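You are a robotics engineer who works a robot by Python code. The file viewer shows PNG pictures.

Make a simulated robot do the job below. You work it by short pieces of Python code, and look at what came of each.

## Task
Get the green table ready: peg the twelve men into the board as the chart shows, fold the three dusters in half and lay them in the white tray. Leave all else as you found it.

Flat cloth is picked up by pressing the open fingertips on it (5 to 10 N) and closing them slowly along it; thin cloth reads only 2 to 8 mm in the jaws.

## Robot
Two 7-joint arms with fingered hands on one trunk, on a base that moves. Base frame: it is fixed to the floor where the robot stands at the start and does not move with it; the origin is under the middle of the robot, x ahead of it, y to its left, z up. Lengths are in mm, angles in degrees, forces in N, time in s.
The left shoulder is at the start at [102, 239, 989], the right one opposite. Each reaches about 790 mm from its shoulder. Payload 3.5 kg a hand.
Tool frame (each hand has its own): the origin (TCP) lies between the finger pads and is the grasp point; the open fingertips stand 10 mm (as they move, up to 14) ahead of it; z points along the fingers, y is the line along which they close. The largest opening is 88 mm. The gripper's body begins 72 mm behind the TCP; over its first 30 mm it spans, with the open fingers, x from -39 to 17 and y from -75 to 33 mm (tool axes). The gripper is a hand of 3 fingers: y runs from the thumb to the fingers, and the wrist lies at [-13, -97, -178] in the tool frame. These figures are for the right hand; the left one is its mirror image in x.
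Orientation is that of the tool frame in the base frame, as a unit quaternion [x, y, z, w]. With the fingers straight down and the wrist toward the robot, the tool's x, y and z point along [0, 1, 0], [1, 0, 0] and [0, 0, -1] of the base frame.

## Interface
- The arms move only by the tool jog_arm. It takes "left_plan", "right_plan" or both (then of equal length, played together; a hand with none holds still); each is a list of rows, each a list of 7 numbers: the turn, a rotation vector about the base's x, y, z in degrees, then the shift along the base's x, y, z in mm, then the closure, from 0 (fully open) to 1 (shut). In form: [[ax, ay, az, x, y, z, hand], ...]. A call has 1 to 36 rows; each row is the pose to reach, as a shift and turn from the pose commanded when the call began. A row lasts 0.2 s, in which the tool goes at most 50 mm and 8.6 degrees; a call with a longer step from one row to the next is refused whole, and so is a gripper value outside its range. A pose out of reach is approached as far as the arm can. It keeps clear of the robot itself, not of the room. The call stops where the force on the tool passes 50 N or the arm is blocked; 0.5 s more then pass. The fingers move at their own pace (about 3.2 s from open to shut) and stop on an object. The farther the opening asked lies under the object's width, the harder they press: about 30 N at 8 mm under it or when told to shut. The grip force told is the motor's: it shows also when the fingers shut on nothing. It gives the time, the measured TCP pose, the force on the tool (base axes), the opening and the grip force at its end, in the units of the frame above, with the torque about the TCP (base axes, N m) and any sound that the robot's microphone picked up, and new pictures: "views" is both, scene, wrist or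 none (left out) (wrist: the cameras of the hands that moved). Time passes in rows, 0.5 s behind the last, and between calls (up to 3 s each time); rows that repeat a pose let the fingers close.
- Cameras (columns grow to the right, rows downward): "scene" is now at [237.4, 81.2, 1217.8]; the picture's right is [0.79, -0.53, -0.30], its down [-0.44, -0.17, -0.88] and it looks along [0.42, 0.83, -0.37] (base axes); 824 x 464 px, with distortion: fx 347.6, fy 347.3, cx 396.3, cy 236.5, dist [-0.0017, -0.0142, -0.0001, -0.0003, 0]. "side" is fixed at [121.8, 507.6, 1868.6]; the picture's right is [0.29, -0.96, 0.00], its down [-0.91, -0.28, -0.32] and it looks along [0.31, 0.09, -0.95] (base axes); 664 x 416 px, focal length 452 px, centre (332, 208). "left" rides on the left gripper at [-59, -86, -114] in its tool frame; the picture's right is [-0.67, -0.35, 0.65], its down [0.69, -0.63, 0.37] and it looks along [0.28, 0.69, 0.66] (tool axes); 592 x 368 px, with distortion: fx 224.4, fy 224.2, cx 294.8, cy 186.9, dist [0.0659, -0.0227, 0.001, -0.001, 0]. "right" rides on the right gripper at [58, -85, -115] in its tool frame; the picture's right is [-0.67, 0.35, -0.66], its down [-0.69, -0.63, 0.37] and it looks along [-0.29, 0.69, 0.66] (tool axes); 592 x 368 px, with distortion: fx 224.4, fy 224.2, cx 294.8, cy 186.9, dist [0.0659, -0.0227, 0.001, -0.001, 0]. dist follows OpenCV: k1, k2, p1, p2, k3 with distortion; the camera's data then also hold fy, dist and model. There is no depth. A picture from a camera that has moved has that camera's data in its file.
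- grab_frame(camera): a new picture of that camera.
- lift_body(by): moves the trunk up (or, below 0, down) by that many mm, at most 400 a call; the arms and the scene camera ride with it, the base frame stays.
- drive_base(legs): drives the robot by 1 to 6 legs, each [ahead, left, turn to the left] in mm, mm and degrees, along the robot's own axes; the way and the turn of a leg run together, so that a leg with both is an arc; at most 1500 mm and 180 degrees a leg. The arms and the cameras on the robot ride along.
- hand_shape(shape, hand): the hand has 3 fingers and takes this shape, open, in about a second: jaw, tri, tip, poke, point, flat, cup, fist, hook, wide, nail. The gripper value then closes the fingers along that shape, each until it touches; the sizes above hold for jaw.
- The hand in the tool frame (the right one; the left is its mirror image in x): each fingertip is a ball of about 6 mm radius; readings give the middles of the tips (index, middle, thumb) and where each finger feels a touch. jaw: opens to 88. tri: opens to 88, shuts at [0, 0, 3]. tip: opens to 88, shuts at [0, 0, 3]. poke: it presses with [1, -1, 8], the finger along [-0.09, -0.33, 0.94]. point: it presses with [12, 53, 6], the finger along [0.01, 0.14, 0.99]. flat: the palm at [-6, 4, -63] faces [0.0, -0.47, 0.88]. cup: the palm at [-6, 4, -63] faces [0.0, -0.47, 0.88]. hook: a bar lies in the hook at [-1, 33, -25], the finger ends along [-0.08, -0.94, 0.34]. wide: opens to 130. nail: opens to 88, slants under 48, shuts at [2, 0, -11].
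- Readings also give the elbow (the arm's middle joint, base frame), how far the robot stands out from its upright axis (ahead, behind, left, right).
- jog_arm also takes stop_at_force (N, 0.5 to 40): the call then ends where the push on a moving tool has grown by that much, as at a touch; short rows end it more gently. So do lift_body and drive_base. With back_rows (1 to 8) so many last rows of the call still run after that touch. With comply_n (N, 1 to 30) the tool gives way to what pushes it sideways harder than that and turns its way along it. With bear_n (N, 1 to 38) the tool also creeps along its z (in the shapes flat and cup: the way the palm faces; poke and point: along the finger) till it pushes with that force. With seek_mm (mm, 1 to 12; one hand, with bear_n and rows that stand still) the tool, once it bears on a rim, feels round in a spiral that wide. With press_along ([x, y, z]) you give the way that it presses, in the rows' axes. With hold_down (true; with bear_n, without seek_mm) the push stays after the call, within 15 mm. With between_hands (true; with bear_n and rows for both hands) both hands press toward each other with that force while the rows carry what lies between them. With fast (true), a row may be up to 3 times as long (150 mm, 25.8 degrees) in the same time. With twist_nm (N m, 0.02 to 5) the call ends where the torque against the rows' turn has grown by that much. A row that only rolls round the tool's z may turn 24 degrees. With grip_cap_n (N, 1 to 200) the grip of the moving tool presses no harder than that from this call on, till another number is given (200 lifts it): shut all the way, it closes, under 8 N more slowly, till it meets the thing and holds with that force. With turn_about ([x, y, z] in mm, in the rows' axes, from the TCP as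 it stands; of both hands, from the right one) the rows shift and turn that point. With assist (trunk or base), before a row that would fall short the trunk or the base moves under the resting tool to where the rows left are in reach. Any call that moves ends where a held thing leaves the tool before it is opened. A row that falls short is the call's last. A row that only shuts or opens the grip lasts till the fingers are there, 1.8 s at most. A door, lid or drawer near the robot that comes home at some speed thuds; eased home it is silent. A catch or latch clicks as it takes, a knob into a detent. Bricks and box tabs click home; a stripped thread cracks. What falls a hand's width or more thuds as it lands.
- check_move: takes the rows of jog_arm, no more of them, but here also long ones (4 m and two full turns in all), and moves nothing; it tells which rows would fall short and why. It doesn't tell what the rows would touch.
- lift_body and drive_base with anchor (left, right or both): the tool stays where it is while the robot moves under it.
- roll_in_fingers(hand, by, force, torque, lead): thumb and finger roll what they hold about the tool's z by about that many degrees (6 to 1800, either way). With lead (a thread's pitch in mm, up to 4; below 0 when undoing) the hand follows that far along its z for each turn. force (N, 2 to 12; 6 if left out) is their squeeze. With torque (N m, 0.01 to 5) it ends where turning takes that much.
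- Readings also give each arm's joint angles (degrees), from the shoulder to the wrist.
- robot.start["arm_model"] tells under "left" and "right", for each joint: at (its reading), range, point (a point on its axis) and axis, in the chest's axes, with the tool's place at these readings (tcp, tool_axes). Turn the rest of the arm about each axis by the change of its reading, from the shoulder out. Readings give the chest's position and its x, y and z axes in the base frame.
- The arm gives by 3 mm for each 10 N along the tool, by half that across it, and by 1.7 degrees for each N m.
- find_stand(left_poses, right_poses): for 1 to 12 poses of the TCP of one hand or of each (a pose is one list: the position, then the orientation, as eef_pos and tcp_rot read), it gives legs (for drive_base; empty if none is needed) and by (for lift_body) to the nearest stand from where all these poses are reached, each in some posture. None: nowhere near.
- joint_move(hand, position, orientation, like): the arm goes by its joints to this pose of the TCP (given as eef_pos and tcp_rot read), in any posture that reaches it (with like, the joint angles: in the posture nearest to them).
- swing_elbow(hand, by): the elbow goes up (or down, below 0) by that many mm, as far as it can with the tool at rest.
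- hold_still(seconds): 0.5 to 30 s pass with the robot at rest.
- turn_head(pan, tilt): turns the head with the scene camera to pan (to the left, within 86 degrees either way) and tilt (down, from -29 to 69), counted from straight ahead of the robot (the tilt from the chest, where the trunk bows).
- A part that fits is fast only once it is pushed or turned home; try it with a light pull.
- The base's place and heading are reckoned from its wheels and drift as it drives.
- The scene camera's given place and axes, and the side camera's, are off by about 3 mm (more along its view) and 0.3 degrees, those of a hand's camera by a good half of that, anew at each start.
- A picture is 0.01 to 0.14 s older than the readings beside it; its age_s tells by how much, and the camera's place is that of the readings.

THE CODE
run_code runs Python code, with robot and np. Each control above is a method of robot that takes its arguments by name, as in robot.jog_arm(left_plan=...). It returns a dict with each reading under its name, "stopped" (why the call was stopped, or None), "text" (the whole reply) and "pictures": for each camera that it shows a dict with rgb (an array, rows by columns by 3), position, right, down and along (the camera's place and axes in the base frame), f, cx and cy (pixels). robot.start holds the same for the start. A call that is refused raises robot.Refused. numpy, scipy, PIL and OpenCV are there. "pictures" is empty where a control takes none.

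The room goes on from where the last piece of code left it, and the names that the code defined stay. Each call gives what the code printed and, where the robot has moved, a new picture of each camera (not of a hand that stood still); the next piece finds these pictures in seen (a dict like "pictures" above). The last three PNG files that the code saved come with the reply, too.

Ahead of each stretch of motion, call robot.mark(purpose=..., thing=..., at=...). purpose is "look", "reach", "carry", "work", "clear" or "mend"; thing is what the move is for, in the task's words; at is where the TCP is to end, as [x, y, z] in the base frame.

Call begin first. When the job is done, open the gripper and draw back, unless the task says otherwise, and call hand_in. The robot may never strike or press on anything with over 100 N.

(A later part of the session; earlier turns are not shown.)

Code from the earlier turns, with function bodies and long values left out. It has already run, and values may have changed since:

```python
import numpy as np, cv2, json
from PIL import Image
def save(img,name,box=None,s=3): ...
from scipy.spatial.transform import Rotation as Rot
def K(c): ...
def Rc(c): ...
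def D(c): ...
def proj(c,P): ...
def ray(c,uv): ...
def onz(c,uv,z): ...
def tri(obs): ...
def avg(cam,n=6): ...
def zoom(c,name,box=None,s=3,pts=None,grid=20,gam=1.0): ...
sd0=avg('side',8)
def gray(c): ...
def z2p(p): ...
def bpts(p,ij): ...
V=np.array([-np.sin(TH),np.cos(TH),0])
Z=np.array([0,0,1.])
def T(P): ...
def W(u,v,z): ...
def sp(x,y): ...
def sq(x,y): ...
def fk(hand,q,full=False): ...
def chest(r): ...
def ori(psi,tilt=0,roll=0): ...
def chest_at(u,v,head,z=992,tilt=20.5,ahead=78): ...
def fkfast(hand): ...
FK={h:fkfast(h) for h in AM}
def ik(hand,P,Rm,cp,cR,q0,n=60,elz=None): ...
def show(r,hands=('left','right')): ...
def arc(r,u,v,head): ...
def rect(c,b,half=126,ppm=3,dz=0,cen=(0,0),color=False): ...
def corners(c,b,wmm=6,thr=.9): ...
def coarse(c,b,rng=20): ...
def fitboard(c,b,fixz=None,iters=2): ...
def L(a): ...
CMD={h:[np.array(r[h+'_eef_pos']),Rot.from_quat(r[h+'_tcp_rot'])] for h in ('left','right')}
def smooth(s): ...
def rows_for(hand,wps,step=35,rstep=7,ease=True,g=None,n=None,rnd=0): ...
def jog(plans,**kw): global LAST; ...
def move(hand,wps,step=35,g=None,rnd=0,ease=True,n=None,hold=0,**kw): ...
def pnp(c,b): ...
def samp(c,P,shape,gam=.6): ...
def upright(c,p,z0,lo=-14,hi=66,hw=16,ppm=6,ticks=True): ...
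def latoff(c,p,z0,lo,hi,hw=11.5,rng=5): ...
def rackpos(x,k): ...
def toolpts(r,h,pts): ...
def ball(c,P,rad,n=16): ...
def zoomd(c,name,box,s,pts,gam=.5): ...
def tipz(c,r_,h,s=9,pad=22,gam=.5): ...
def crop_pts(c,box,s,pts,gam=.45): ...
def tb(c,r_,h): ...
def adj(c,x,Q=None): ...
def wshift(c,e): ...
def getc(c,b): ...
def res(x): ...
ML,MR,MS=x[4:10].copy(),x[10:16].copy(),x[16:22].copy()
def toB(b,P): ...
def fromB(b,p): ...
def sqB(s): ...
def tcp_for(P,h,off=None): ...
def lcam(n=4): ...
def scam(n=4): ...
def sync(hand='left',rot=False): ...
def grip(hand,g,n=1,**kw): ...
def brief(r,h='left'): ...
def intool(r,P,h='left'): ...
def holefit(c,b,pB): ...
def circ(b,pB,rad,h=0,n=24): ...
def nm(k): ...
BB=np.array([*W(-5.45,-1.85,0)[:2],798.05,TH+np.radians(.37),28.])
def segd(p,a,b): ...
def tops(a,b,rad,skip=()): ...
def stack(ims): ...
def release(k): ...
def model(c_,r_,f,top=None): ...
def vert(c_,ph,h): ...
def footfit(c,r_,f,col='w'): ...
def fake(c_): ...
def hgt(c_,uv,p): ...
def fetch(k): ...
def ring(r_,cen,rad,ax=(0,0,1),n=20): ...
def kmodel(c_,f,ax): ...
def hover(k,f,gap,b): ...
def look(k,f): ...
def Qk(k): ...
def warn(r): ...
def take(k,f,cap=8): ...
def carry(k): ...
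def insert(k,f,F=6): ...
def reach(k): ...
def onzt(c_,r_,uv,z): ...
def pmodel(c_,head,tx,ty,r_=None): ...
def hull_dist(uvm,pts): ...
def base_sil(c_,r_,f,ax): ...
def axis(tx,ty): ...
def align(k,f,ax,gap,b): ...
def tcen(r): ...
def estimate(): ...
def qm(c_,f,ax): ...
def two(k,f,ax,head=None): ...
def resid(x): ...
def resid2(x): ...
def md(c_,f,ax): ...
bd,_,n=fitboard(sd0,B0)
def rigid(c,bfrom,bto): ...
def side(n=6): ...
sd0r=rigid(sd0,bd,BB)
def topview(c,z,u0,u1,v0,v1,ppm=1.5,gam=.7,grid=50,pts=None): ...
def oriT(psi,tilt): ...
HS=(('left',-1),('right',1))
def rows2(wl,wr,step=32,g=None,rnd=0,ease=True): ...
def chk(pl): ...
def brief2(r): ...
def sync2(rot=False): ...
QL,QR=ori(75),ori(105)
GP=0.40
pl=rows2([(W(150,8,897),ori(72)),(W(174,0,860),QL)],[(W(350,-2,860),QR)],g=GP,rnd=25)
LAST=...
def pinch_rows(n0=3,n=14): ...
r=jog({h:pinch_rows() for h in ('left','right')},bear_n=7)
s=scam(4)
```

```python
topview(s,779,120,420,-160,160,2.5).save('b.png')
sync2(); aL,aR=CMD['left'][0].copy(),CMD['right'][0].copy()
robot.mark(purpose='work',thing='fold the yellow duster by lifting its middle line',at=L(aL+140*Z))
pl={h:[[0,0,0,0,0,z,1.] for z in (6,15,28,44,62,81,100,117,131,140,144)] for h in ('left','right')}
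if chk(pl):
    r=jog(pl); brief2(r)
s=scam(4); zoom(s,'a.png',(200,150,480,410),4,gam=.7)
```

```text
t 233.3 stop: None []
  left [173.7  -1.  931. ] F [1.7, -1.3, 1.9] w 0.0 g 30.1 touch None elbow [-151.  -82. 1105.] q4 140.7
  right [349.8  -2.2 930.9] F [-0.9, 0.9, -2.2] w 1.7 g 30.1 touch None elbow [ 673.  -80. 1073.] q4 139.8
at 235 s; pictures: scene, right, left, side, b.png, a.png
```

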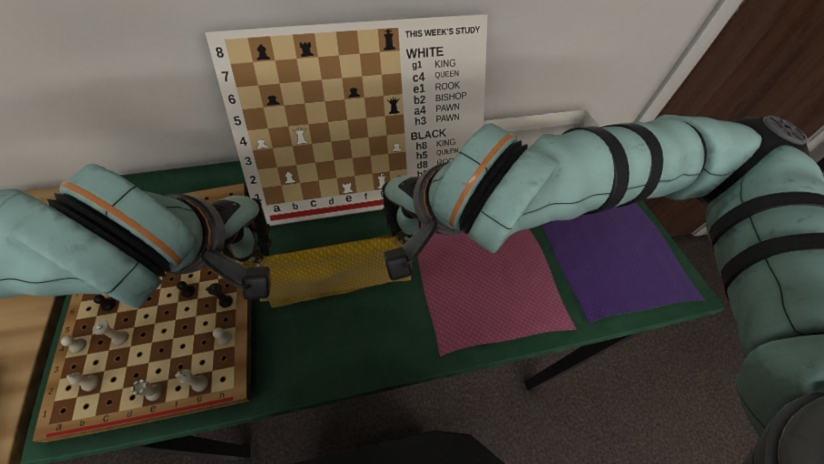

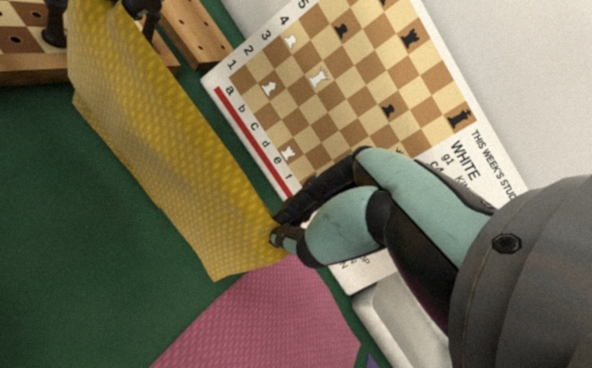

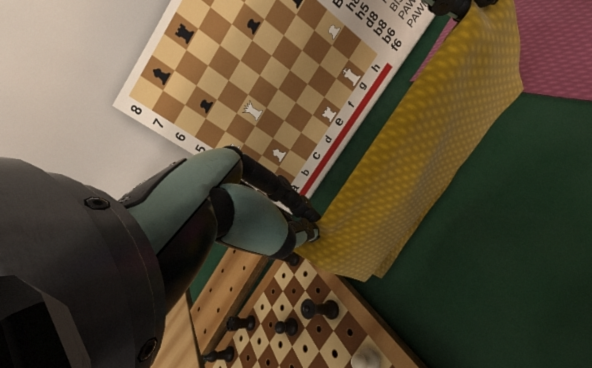

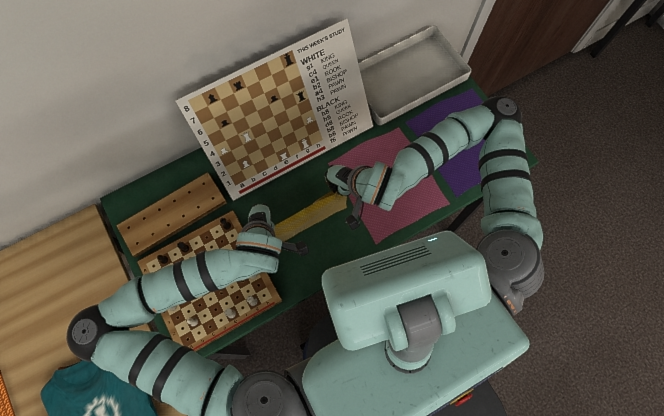

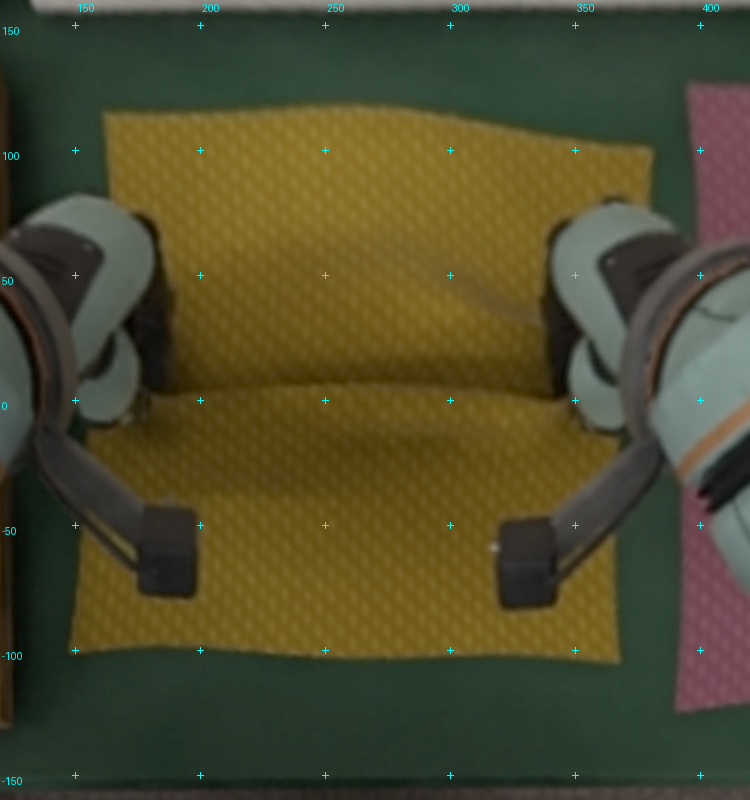

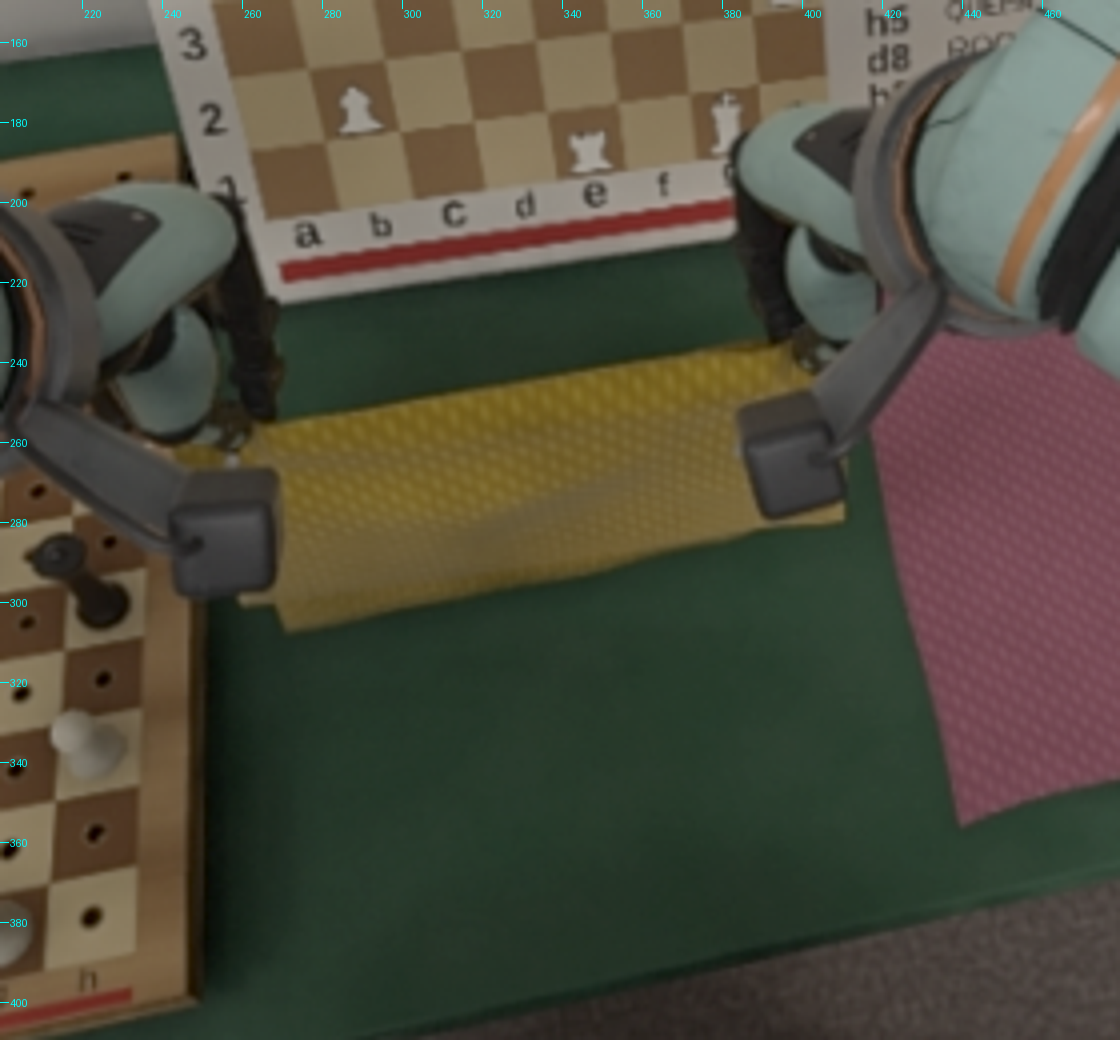

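```python
print('things on the floor right',T(onz(s,[(718,243),(697,234),(800,290)],0)).round())
cl=lcam(3); cr=adj(avg('right',3),MR)
for nm_,o in [('far layer left corner',[(s,(270.7,306.5)),(cl,(381,278))]),('near layer left',[(s,(259,300)),(cl,(369,280))]),('right corner',[(s,(410.3,279.5)),(cr,(213,281))])]:
    P,e=tri(o); print(nm_,T(P).round(),e)
sT=rigid(sd0,bd,BB)
s0=scam(1)
```

```text
things on the floor right [[1997.  287.    0.]
 [1928.  352.    0.]
 [2218.   -7.   -0.]]
far layer left corner [[158. -11. 801.]] [array([-0.5,  0.3]), array([ 0.2, -0.8])]
near layer left [[161. -28. 864.]] [array([ 1. , -0.4]), array([-0.6,  1.6])]
right corner [[371.  -8. 804.]] [array([-0.6,  0.4]), array([1. , 0.5])]
at 235 s; pictures: none, as the robot has not moved
```

```python
s_before=scam(4)
robot.mark(purpose='carry',thing='folded yellow duster to the white tray',at=L(W(631,290,800)))
r=robot.drive_base(legs=[[0,-356,0]]); LAST=r; brief2(r); print(T(r['robot x, y, heading'][:2]+[0]),r['robot x, y, heading']); sync2(True)
s=scam(6); sd=side(4)
topview(s,779,350,950,-170,360,1.8).save('a.png')
```

```text
t 237.1 stop: None []
  left [520.   -2.  930.6] F [2.2, -0.7, 1.2] w 0.0 g 30.0 touch None elbow [ 196.  -80. 1105.] q4 140.6
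  right [695.6  -4.9 930.9] F [-0.1, 0.6, -0.3] w 1.7 g 30.2 touch None elbow [1018.  -83. 1074.] q4 139.7
[[ 609.822 -417.305    0.   ]] [374.0, 122.9, 46.8]
at 239 s; pictures: scene, right, left, side, a.png
```

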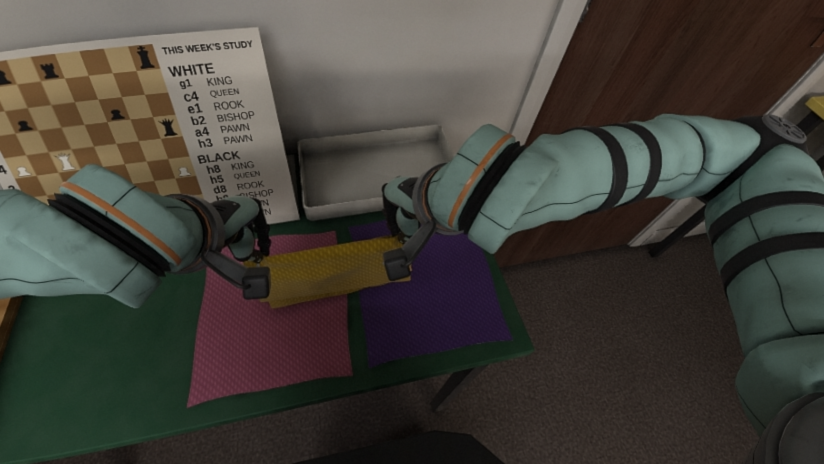

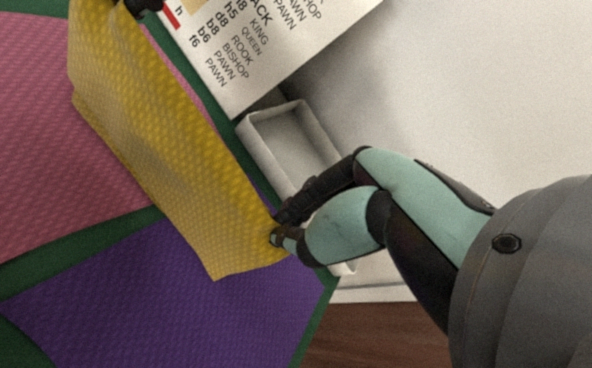

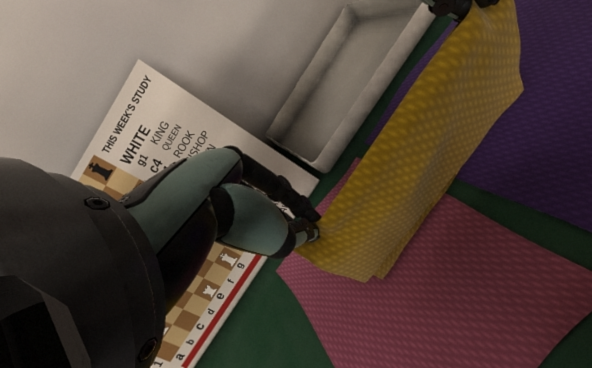

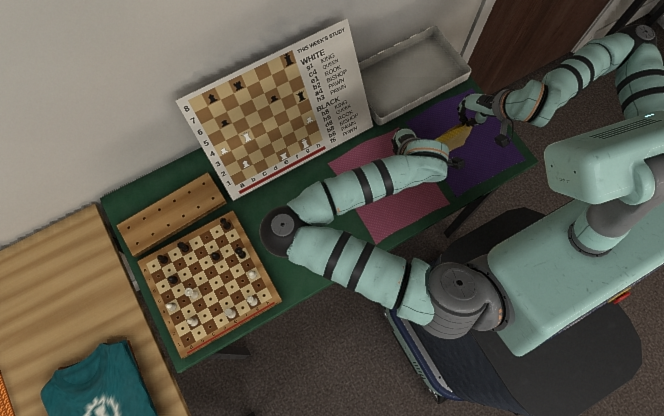

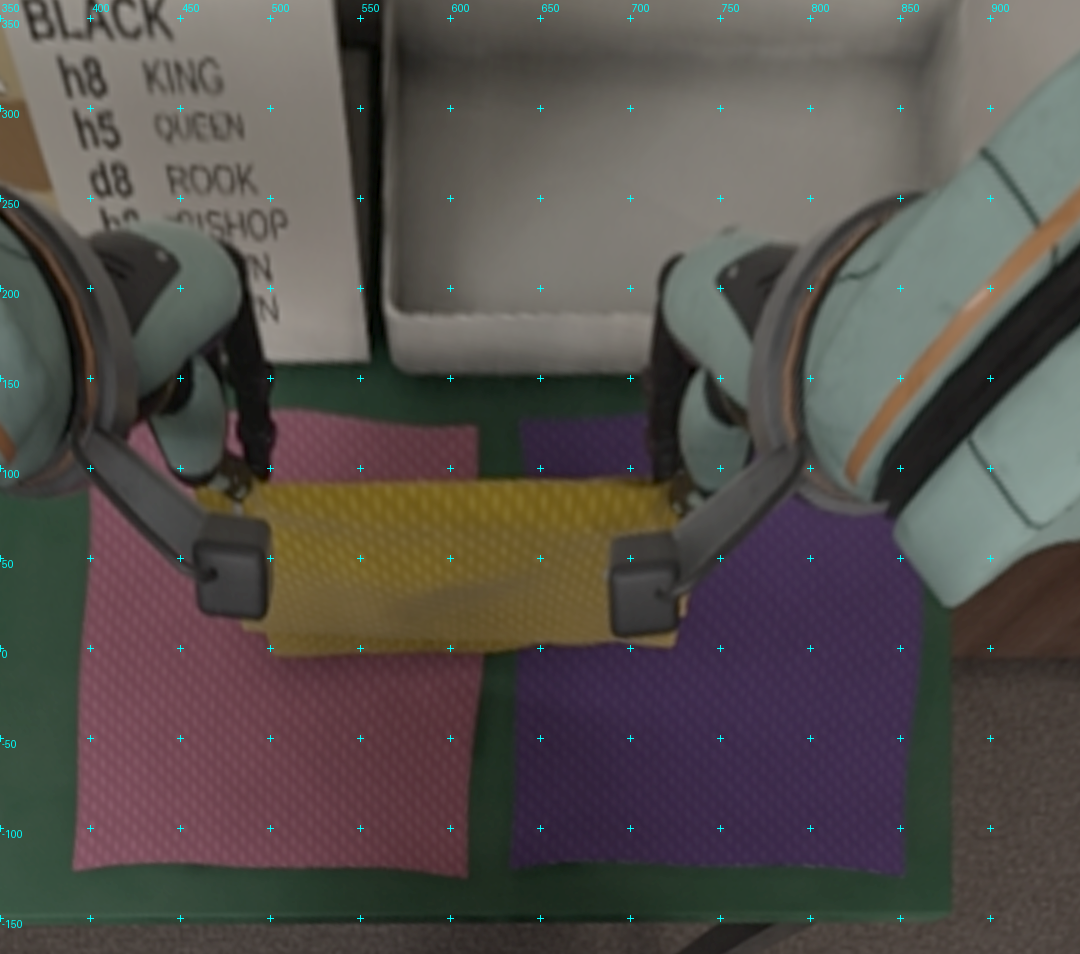

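```python
ims=[np.array(topview(c_,816,530,900,130,370,2,grid=20)) for c_ in (s,s_before,sd0r)]
Image.fromarray(np.vstack(ims)).save('a.png')
cp,cR=chest(LAST)
for uc in (719,730):
  for v,zz,tilt in [(120,925,5),(200,880,10),(298,800,15)]:
    for h,sg in HS:
        q,e,el=ik(h,W(uc+sg*88,v,zz),oriT(90+sg*15,tilt).as_matrix(),cp,cR,np.array(LAST[h+'_joint angles']),elz=1020,n=80); ps=FK[h](q)[2]
        print(uc,v,h,q.round(),round(e),'elbow',T(el)[0].round(),'j5',T(cp+cR@ps[4])[0].round(),'j6',T(cp+cR@ps[5])[0].round(),'j7',T(cp+cR@ps[6])[0].round())
```

```text
719 120 left [  80.   32.  -56.  105.   72. -108.  100.] 0 elbow [ 319.  -37. 1028.] j5 [ 406.   -1. 1045.] j6 [ 594.   15. 1094.] j7 [ 602.   50. 1053.]
719 120 right [ 58.  63. -37. 119.  77. -90.  72.] 0 elbow [1074. -145. 1027.] j5 [1009.  -77. 1046.] j6 [ 844.   14. 1094.] j7 [ 836.   50. 1053.]
719 200 left [ 79.  28. -60.  88.  56. -87.  84.] 0 elbow [ 333.  -38. 1015.] j5 [ 411.   18. 1017.] j6 [ 594.   80. 1040.] j7 [ 602.  119. 1002.]
719 200 right [ 63.  57. -48. 101.  63. -71.  62.] 0 elbow [1048. -121. 1019.] j5 [ 995.  -42. 1021.] j6 [ 844.   80. 1039.] j7 [ 836.  119. 1002.]
719 298 left [ 81.  16. -66.  49.  41. -52.  68.] 0 elbow [ 400.  -40. 1002.] j5 [449.  39. 979.] j6 [594. 165. 948.] j7 [602. 207. 914.]
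719 298 right [ 70.  45. -63.  68.  52. -41.  50.] 0 elbow [ 985.  -79. 1008.] j5 [956.   9. 983.] j6 [844. 165. 948.] j7 [836. 207. 914.]
730 120 left [  81.   30.  -56.  104.   72. -109.  100.] 0 elbow [ 329.  -35. 1028.] j5 [ 417.    0. 1045.] j6 [ 605.   15. 1094.] j7 [ 613.   50. 1053.]
730 120 right [ 57.  64. -36. 119.  77. -89.  70.] 0 elbow [1080. -152. 1028.] j5 [1017.  -82. 1046.] j6 [ 855.   14. 1094.] j7 [ 847.   50. 1053.]
730 200 left [ 80.  27. -60.  86.  56. -87.  85.] 0 elbow [ 343.  -37. 1015.] j5 [ 422.   19. 1017.] j6 [ 605.   80. 1040.] j7 [ 613.  119. 1002.]
730 200 right [ 62.  59. -47. 101.  63. -70.  60.] 0 elbow [1054. -127. 1019.] j5 [1002.  -46. 1021.] j6 [ 855.   80. 1039.] j7 [ 847.  119. 1002.]
730 298 left [ 81.  14. -66.  47.  41. -52.  67.] 0 elbow [ 412.  -42. 1003.] j5 [461.  38. 979.] j6 [605. 165. 948.] j7 [613. 207. 914.]
730 298 right [ 70.  46. -63.  68.  53. -40.  48.] 0 elbow [ 990.  -82. 1008.] j5 [963.   7. 984.] j6 [855. 165. 948.] j7 [847. 207. 914.]
at 239 s; pictures: a.png
```

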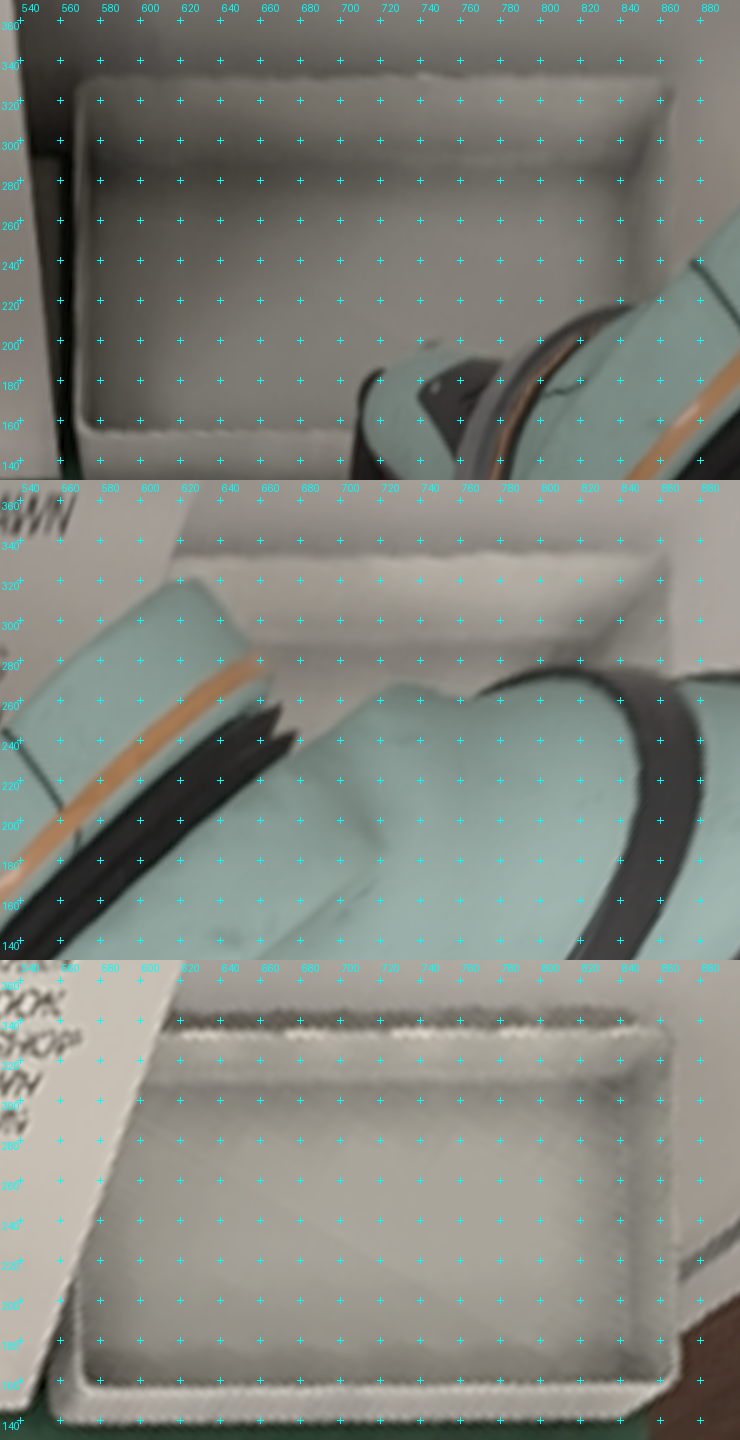

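```python
def lay_plan(uc,zend,vend=294,half=88):
    path=[(120,926,3,1.),(190,893,8,1),(243,848,12,1),(272,max(820,zend+14),15,1),(vend,zend,15,1)]
    wl=[(W(uc-half,v,z),oriT(87,t)) for v,z,t,_ in path]; wr=[(W(uc+half,v,z),oriT(115,t)) for v,z,t,_ in path]
    return wl,wr
def rows2s(wl,wr,steps,g):
    """both hands through the same waypoints in step; steps = rows per leg; smoothed"""
    out={}
    for h,w in (('left',wl),('right',wr)):
        P0,Q0=CMD[h]; X=np.array([np.zeros(6)]+[np.r_[np.degrees((Q*Q0.inv()).as_rotvec()),P-P0] for P,Q in w])
        t=np.r_[0,np.cumsum(steps)]
        from scipy.interpolate import PchipInterpolator, CubicHermiteSpline
        d=PchipInterpolator(t,X).derivative()(t); d[0]*=.3; d[-1]*=.3
        Y=CubicHermiteSpline(t,X,d)(np.arange(1,t[-1]+1))
        gg=g if np.ndim(g) else [g]*len(Y)
        out[h]=[L(np.r_[y,gi]) for y,gi in zip(Y,gg)]
    return out
wl,wr=lay_plan(728,800); pl=rows2s(wl,wr,[7,3,4,3,3],1.)
robot.mark(purpose='carry',thing='folded yellow duster into the white tray',at=L(wl[-1][0]))
if chk(pl):
    r=jog(pl); brief2(r)
s=scam(4); zoom(s,'a.png',(250,70,520,260),4,gam=.7)
```

```text
t 243.4 stop: None []
  left [642.8 294.6 800.6] F [2.1, -1.1, 1.1] w 0.0 g 30.1 touch None elbow [ 420.  -37. 1021.] q4 48.5
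  right [818.  294.4 799.8] F [-1.9, -0.6, 1.2] w 1.7 g 29.7 touch None elbow [988. -96. 975.] q4 67.6
at 243 s; pictures: scene, right, left, side, a.png
```

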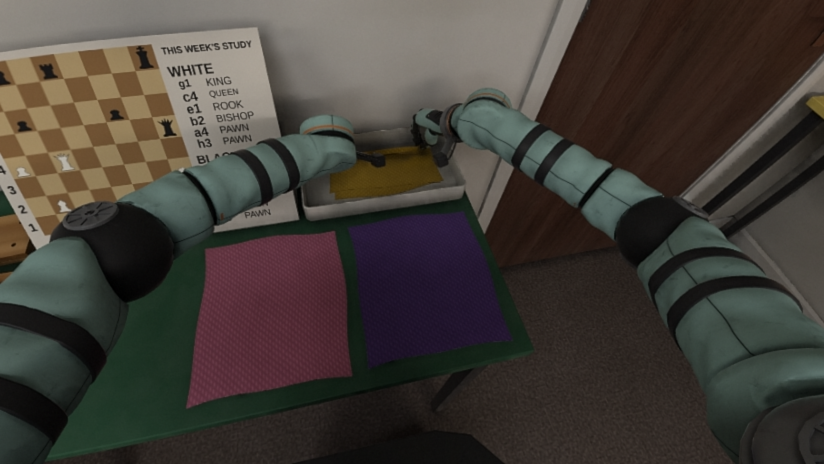

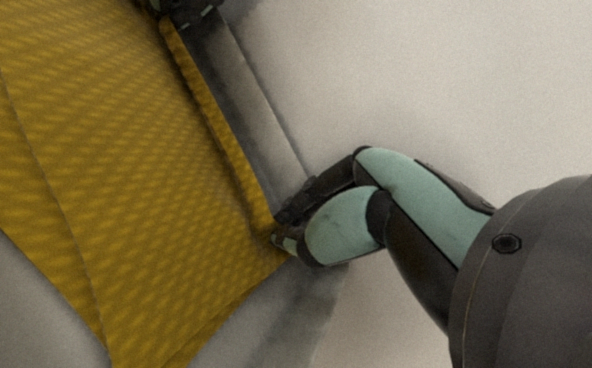

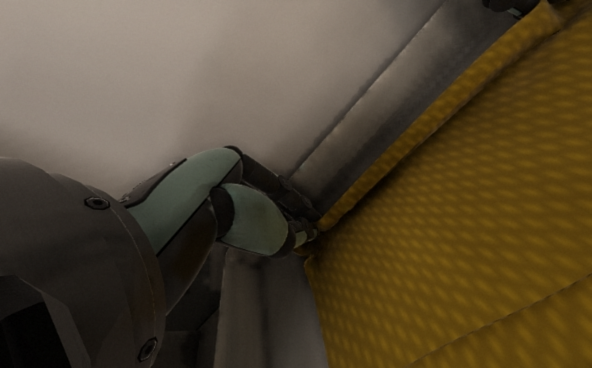

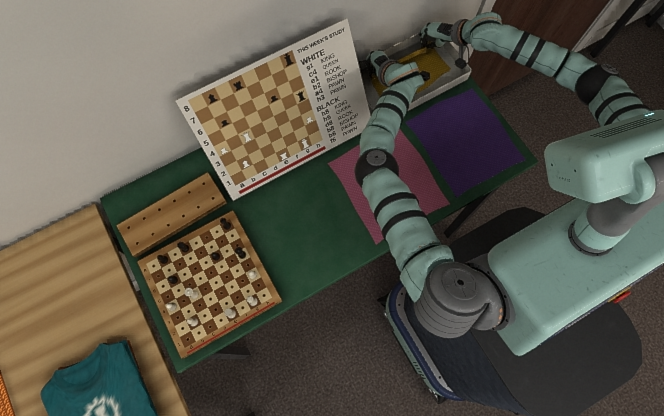

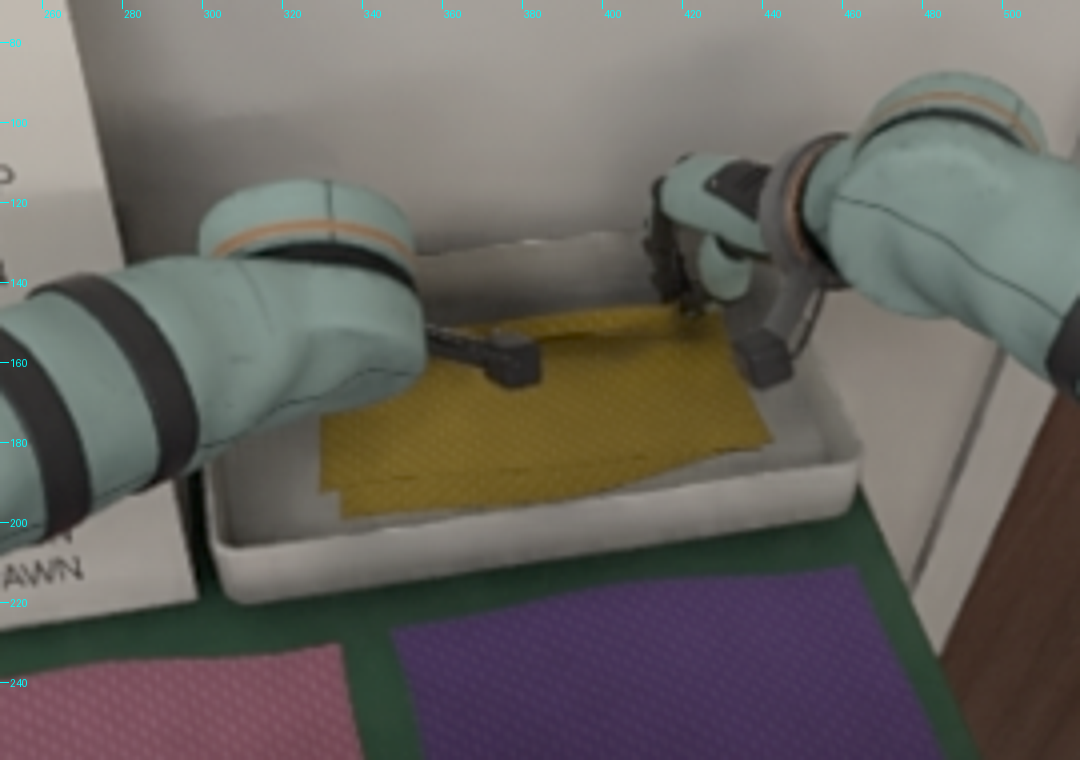

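```python
im1=np.array(topview(s,785,560,880,140,350,3,grid=20))
robot.mark(purpose='clear',thing='yellow duster',at=L(W(640,230,900)))
sync2(); GRl=0.74
r=jog({h:[[0,0,0,0,0,0,GRl]] for h in ('left','right')}); brief2(r)
a={h:CMD[h][0].copy() for h in ('left','right')}
pl=rows2s([(a['left']+30*Z-6*V,CMD['left'][1]),(a['left']+90*Z-110*V,oriT(84,8))],[(a['right']+30*Z-6*V,CMD['right'][1]),(a['right']+90*Z-110*V,oriT(112,8))],[3,5],[GRl]*3+[GP]*5)
if chk(pl): r=jog(pl); brief2(r)
s=scam(4); cl=lcam(4); cr=adj(avg('right',4),MR); sd=side(6)
Image.fromarray(np.vstack([im1,np.array(topview(cl,785,560,880,140,350,3,grid=20))])).save('a.png')
Image.fromarray(np.vstack([np.array(topview(sd,785,560,880,140,350,3,grid=20)),np.array(topview(cr,785,560,880,140,350,3,grid=20))])).save('b.png')
```

```text
t 244.7 stop: None []
  left [642.6 293.7 801.4] F [0.1, -2.2, 6.0] w 24.5 g 0.1 touch [None, [9.4, 38.2, -9.1], None] elbow [ 419.  -38. 1021.] q4 48.6
  right [818.7 293.6 799.9] F [-1.9, -3.0, -0.6] w 24.1 g 0.1 touch [None, [-11.4, 37.8, -9.5], None] elbow [987. -97. 975.] q4 67.5
t 247.4 stop: None []
  left [642.  183.8 889.8] F [1.5, 0.0, -0.7] w 54.1 g 0.0 touch None elbow [ 345.  -26. 1064.] q4 89.7
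  right [817.3 184.5 890.6] F [1.1, -0.1, -1.6] w 51.3 g 0.1 touch None elbow [1060. -136. 1018.] q4 103.9
at 247 s; pictures: scene, right, left, side, a.png, b.png
```

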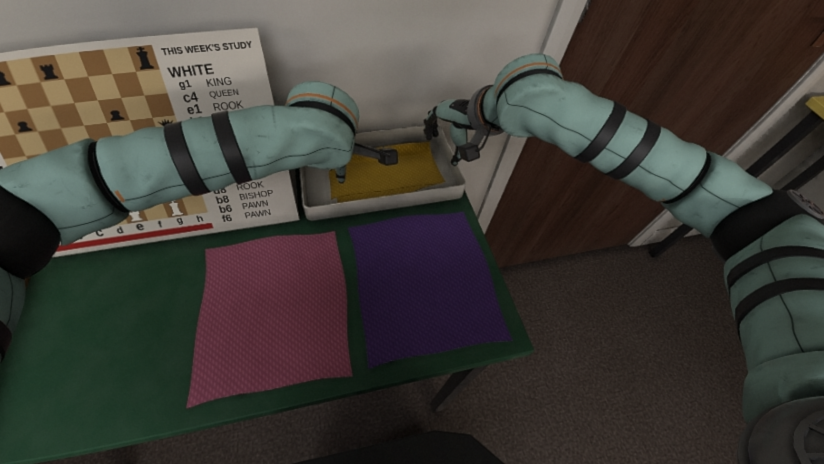

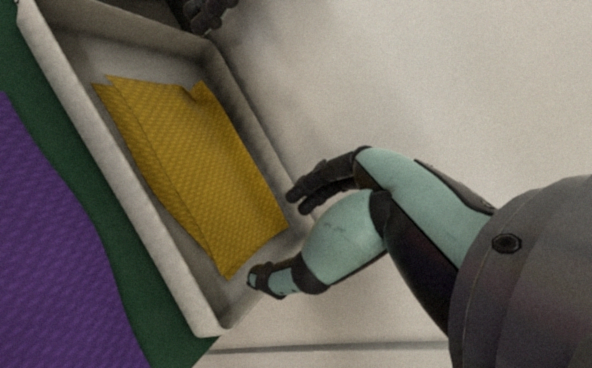

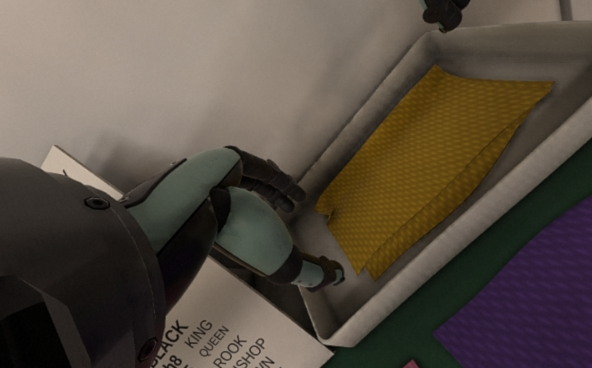

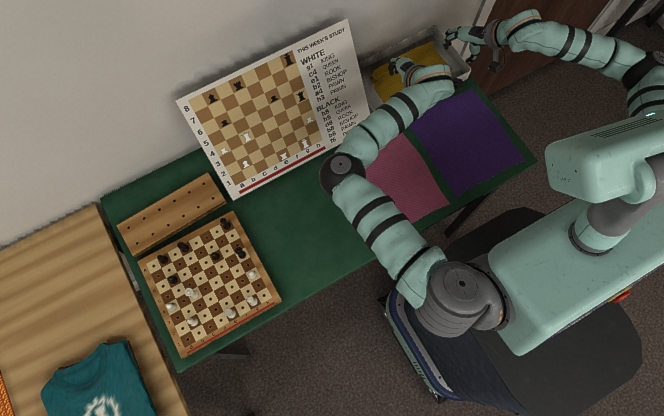

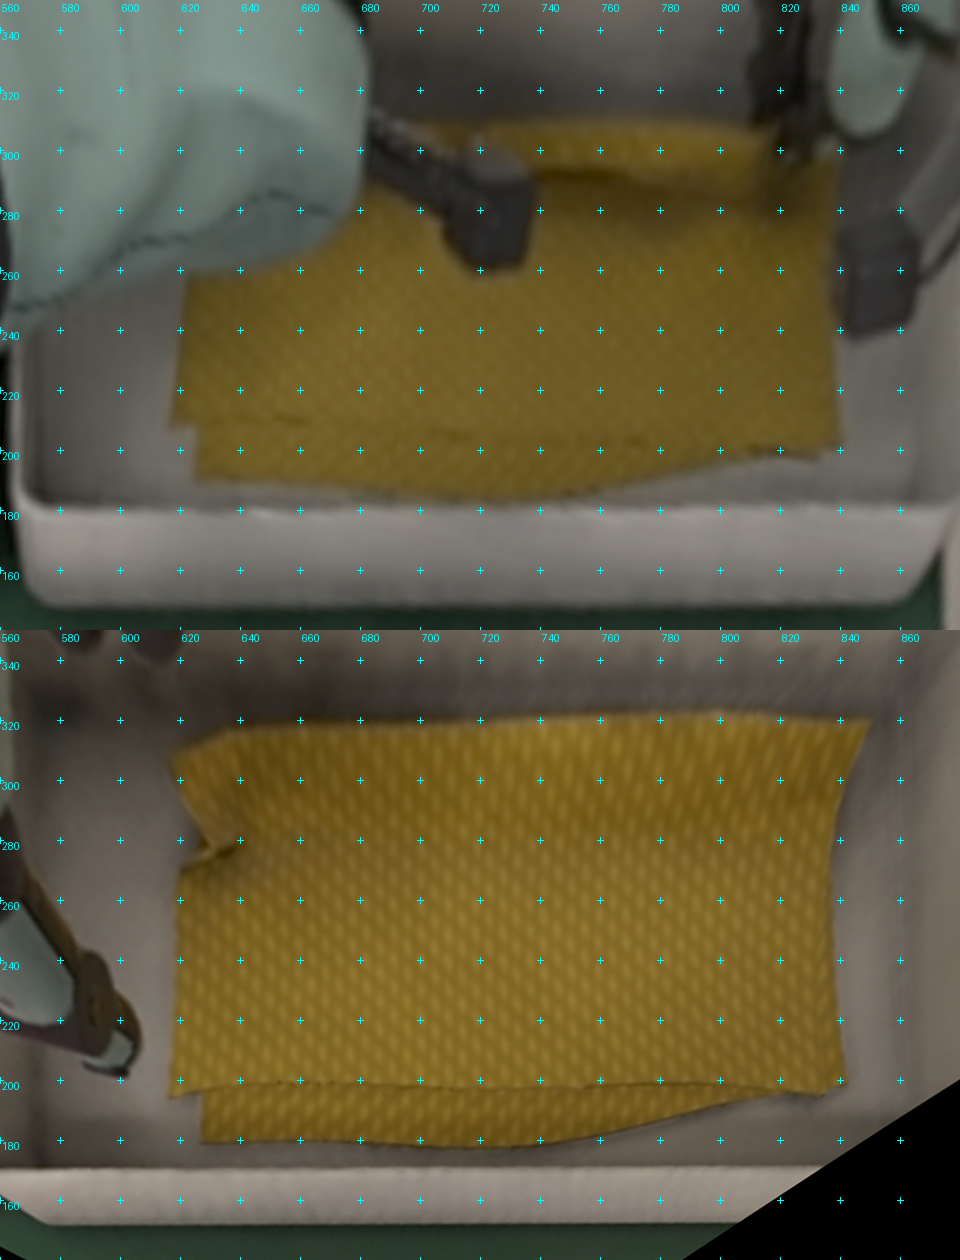

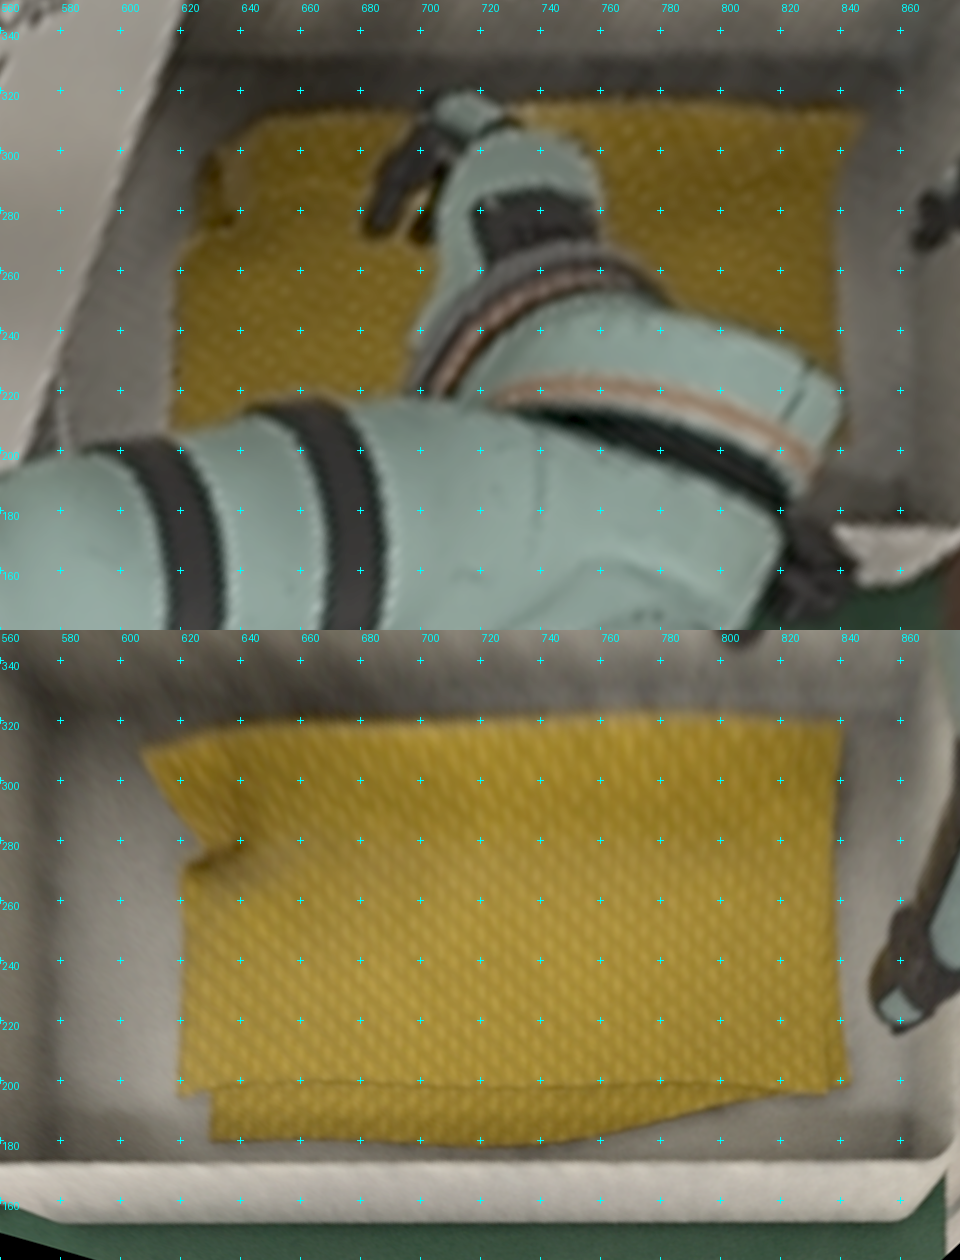

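```python
GP=0.50; QL,QR=ori(82),ori(108)
PL,PRr=W(417,4,797),W(592,1,797)
sync2(); robot.mark(purpose='reach',thing='pink duster',at=L(PL-7*Z))
pl=rows2s([(W(560,70,880),oriT(83,4)),(W(430,10,840),QL),(PL,QL)],[(W(735,68,880),oriT(110,4)),(W(605,7,840),QR),(PRr,QR)],[5,5,3],GP)
if chk(pl):
    r=jog(pl); brief2(r)
    if T(r['left_elbow'])[0][2]>930 and T(r['right_elbow'])[0][2]>900:
        robot.mark(purpose='work',thing='pinch up the pink duster on its middle line',at=L(PL-7*Z))
        r=jog({h:[[0,0,0,0,0,0,GP]]*10 for h in ('left','right')},bear_n=8); brief2(r); print(r['left_fingertips'],r['right_fingertips'])
s=scam(4); cl=lcam(3); cr=adj(avg('right',3),MR)
pts=[T(p)[0] for h in ('left','right') for p in toolpts(LAST,h,LAST[h+'_fingertips'])]
topview(s,780,360,660,-160,160,2.5,pts=pts).save('a.png')
```

```text
t 251.1 stop: None []
  left [416.9   4.3 797.9] F [0.4, 0.2, 1.0] w 43.5 g 0.0 touch None elbow [ 123. -165. 1053.] q4 137.8
  right [592.7   0.9 796.3] F [-1.2, 1.8, -1.1] w 43.9 g 0.0 touch None elbow [920. -90. 936.] q4 119.5
t 253.6 stop: None []
  left [417.5   4.4 790.8] F [1.4, -0.5, 9.4] w 43.2 g 0.1 touch None elbow [ 124. -165. 1047.] q4 136.8
  right [592.5   1.1 790.4] F [1.3, 2.5, 8.8] w 44.2 g 0.0 touch None elbow [920. -93. 933.] q4 118.6
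[[-5.0, 28.6, 3.3], [9.1, 27.7, 3.0], [0.6, -28.0, 3.1]] [[5.7, 27.7, 3.3], [-9.0, 27.6, 3.5], [-0.6, -28.3, 1.9]]
at 254 s; pictures: scene, right, left, side, a.png
```

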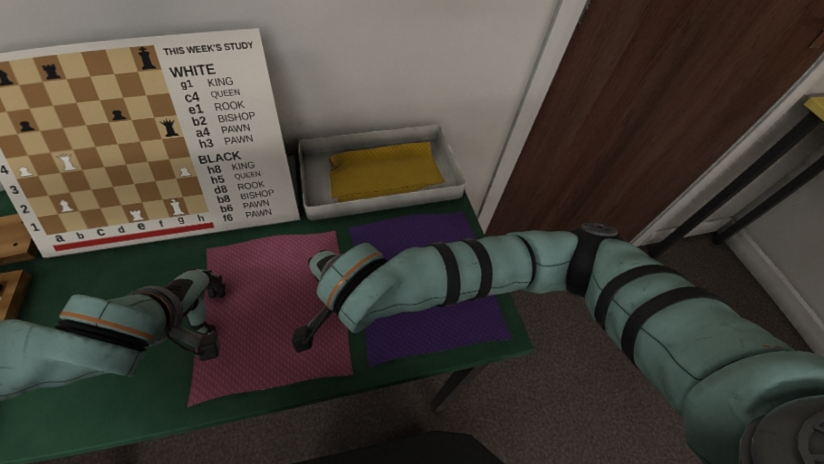

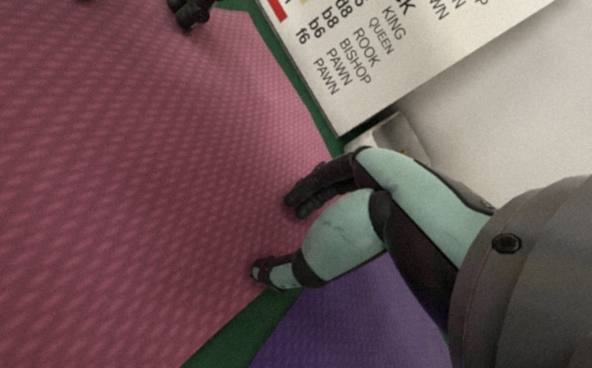

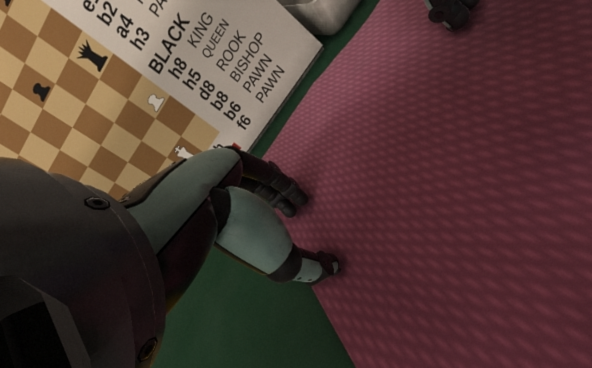

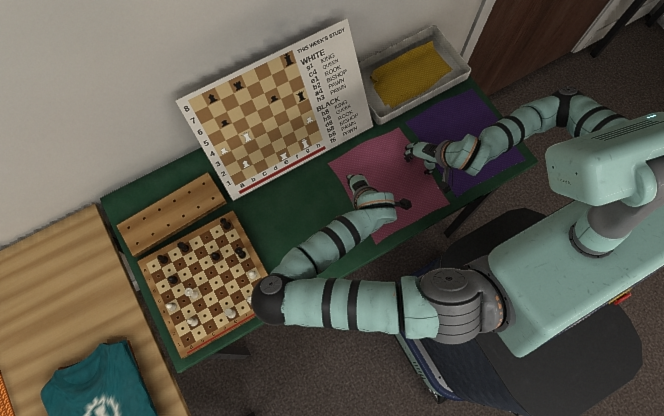

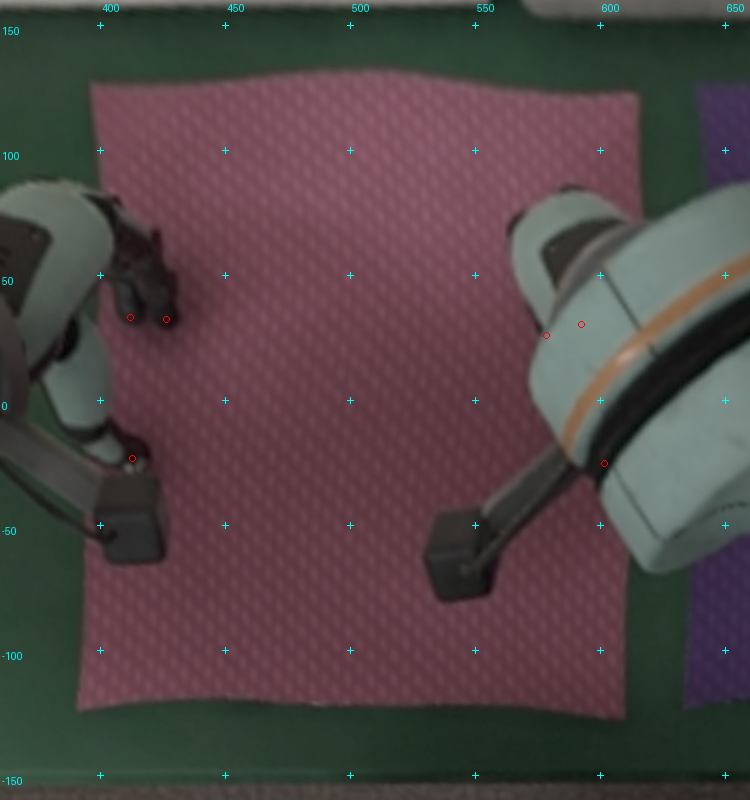

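```python
import inspect
r=jog({h:pinch_rows(1,10) for h in ('left','right')},bear_n=8)
brief2(r)
sc=scam(3)
topview(sc,782,350,900,-170,350,1.8).save('a.png')
```

```text
t 255.1 stop: stopped in row 3 (left hand): the held thing left the tool; the commanded pose is now the measured one []
  left [417.3   5.1 791. ] F [0.1, -1.1, 3.1] w 33.3 g 0.1 touch None elbow [ 124. -165. 1047.] q4 136.9
  right [591.3   1.4 788.8] F [-1.1, 0.7, -1.0] w 16.7 g 9.2 touch None elbow [920. -93. 932.] q4 118.5
at 255 s; pictures: scene, right, left, side, a.png
```

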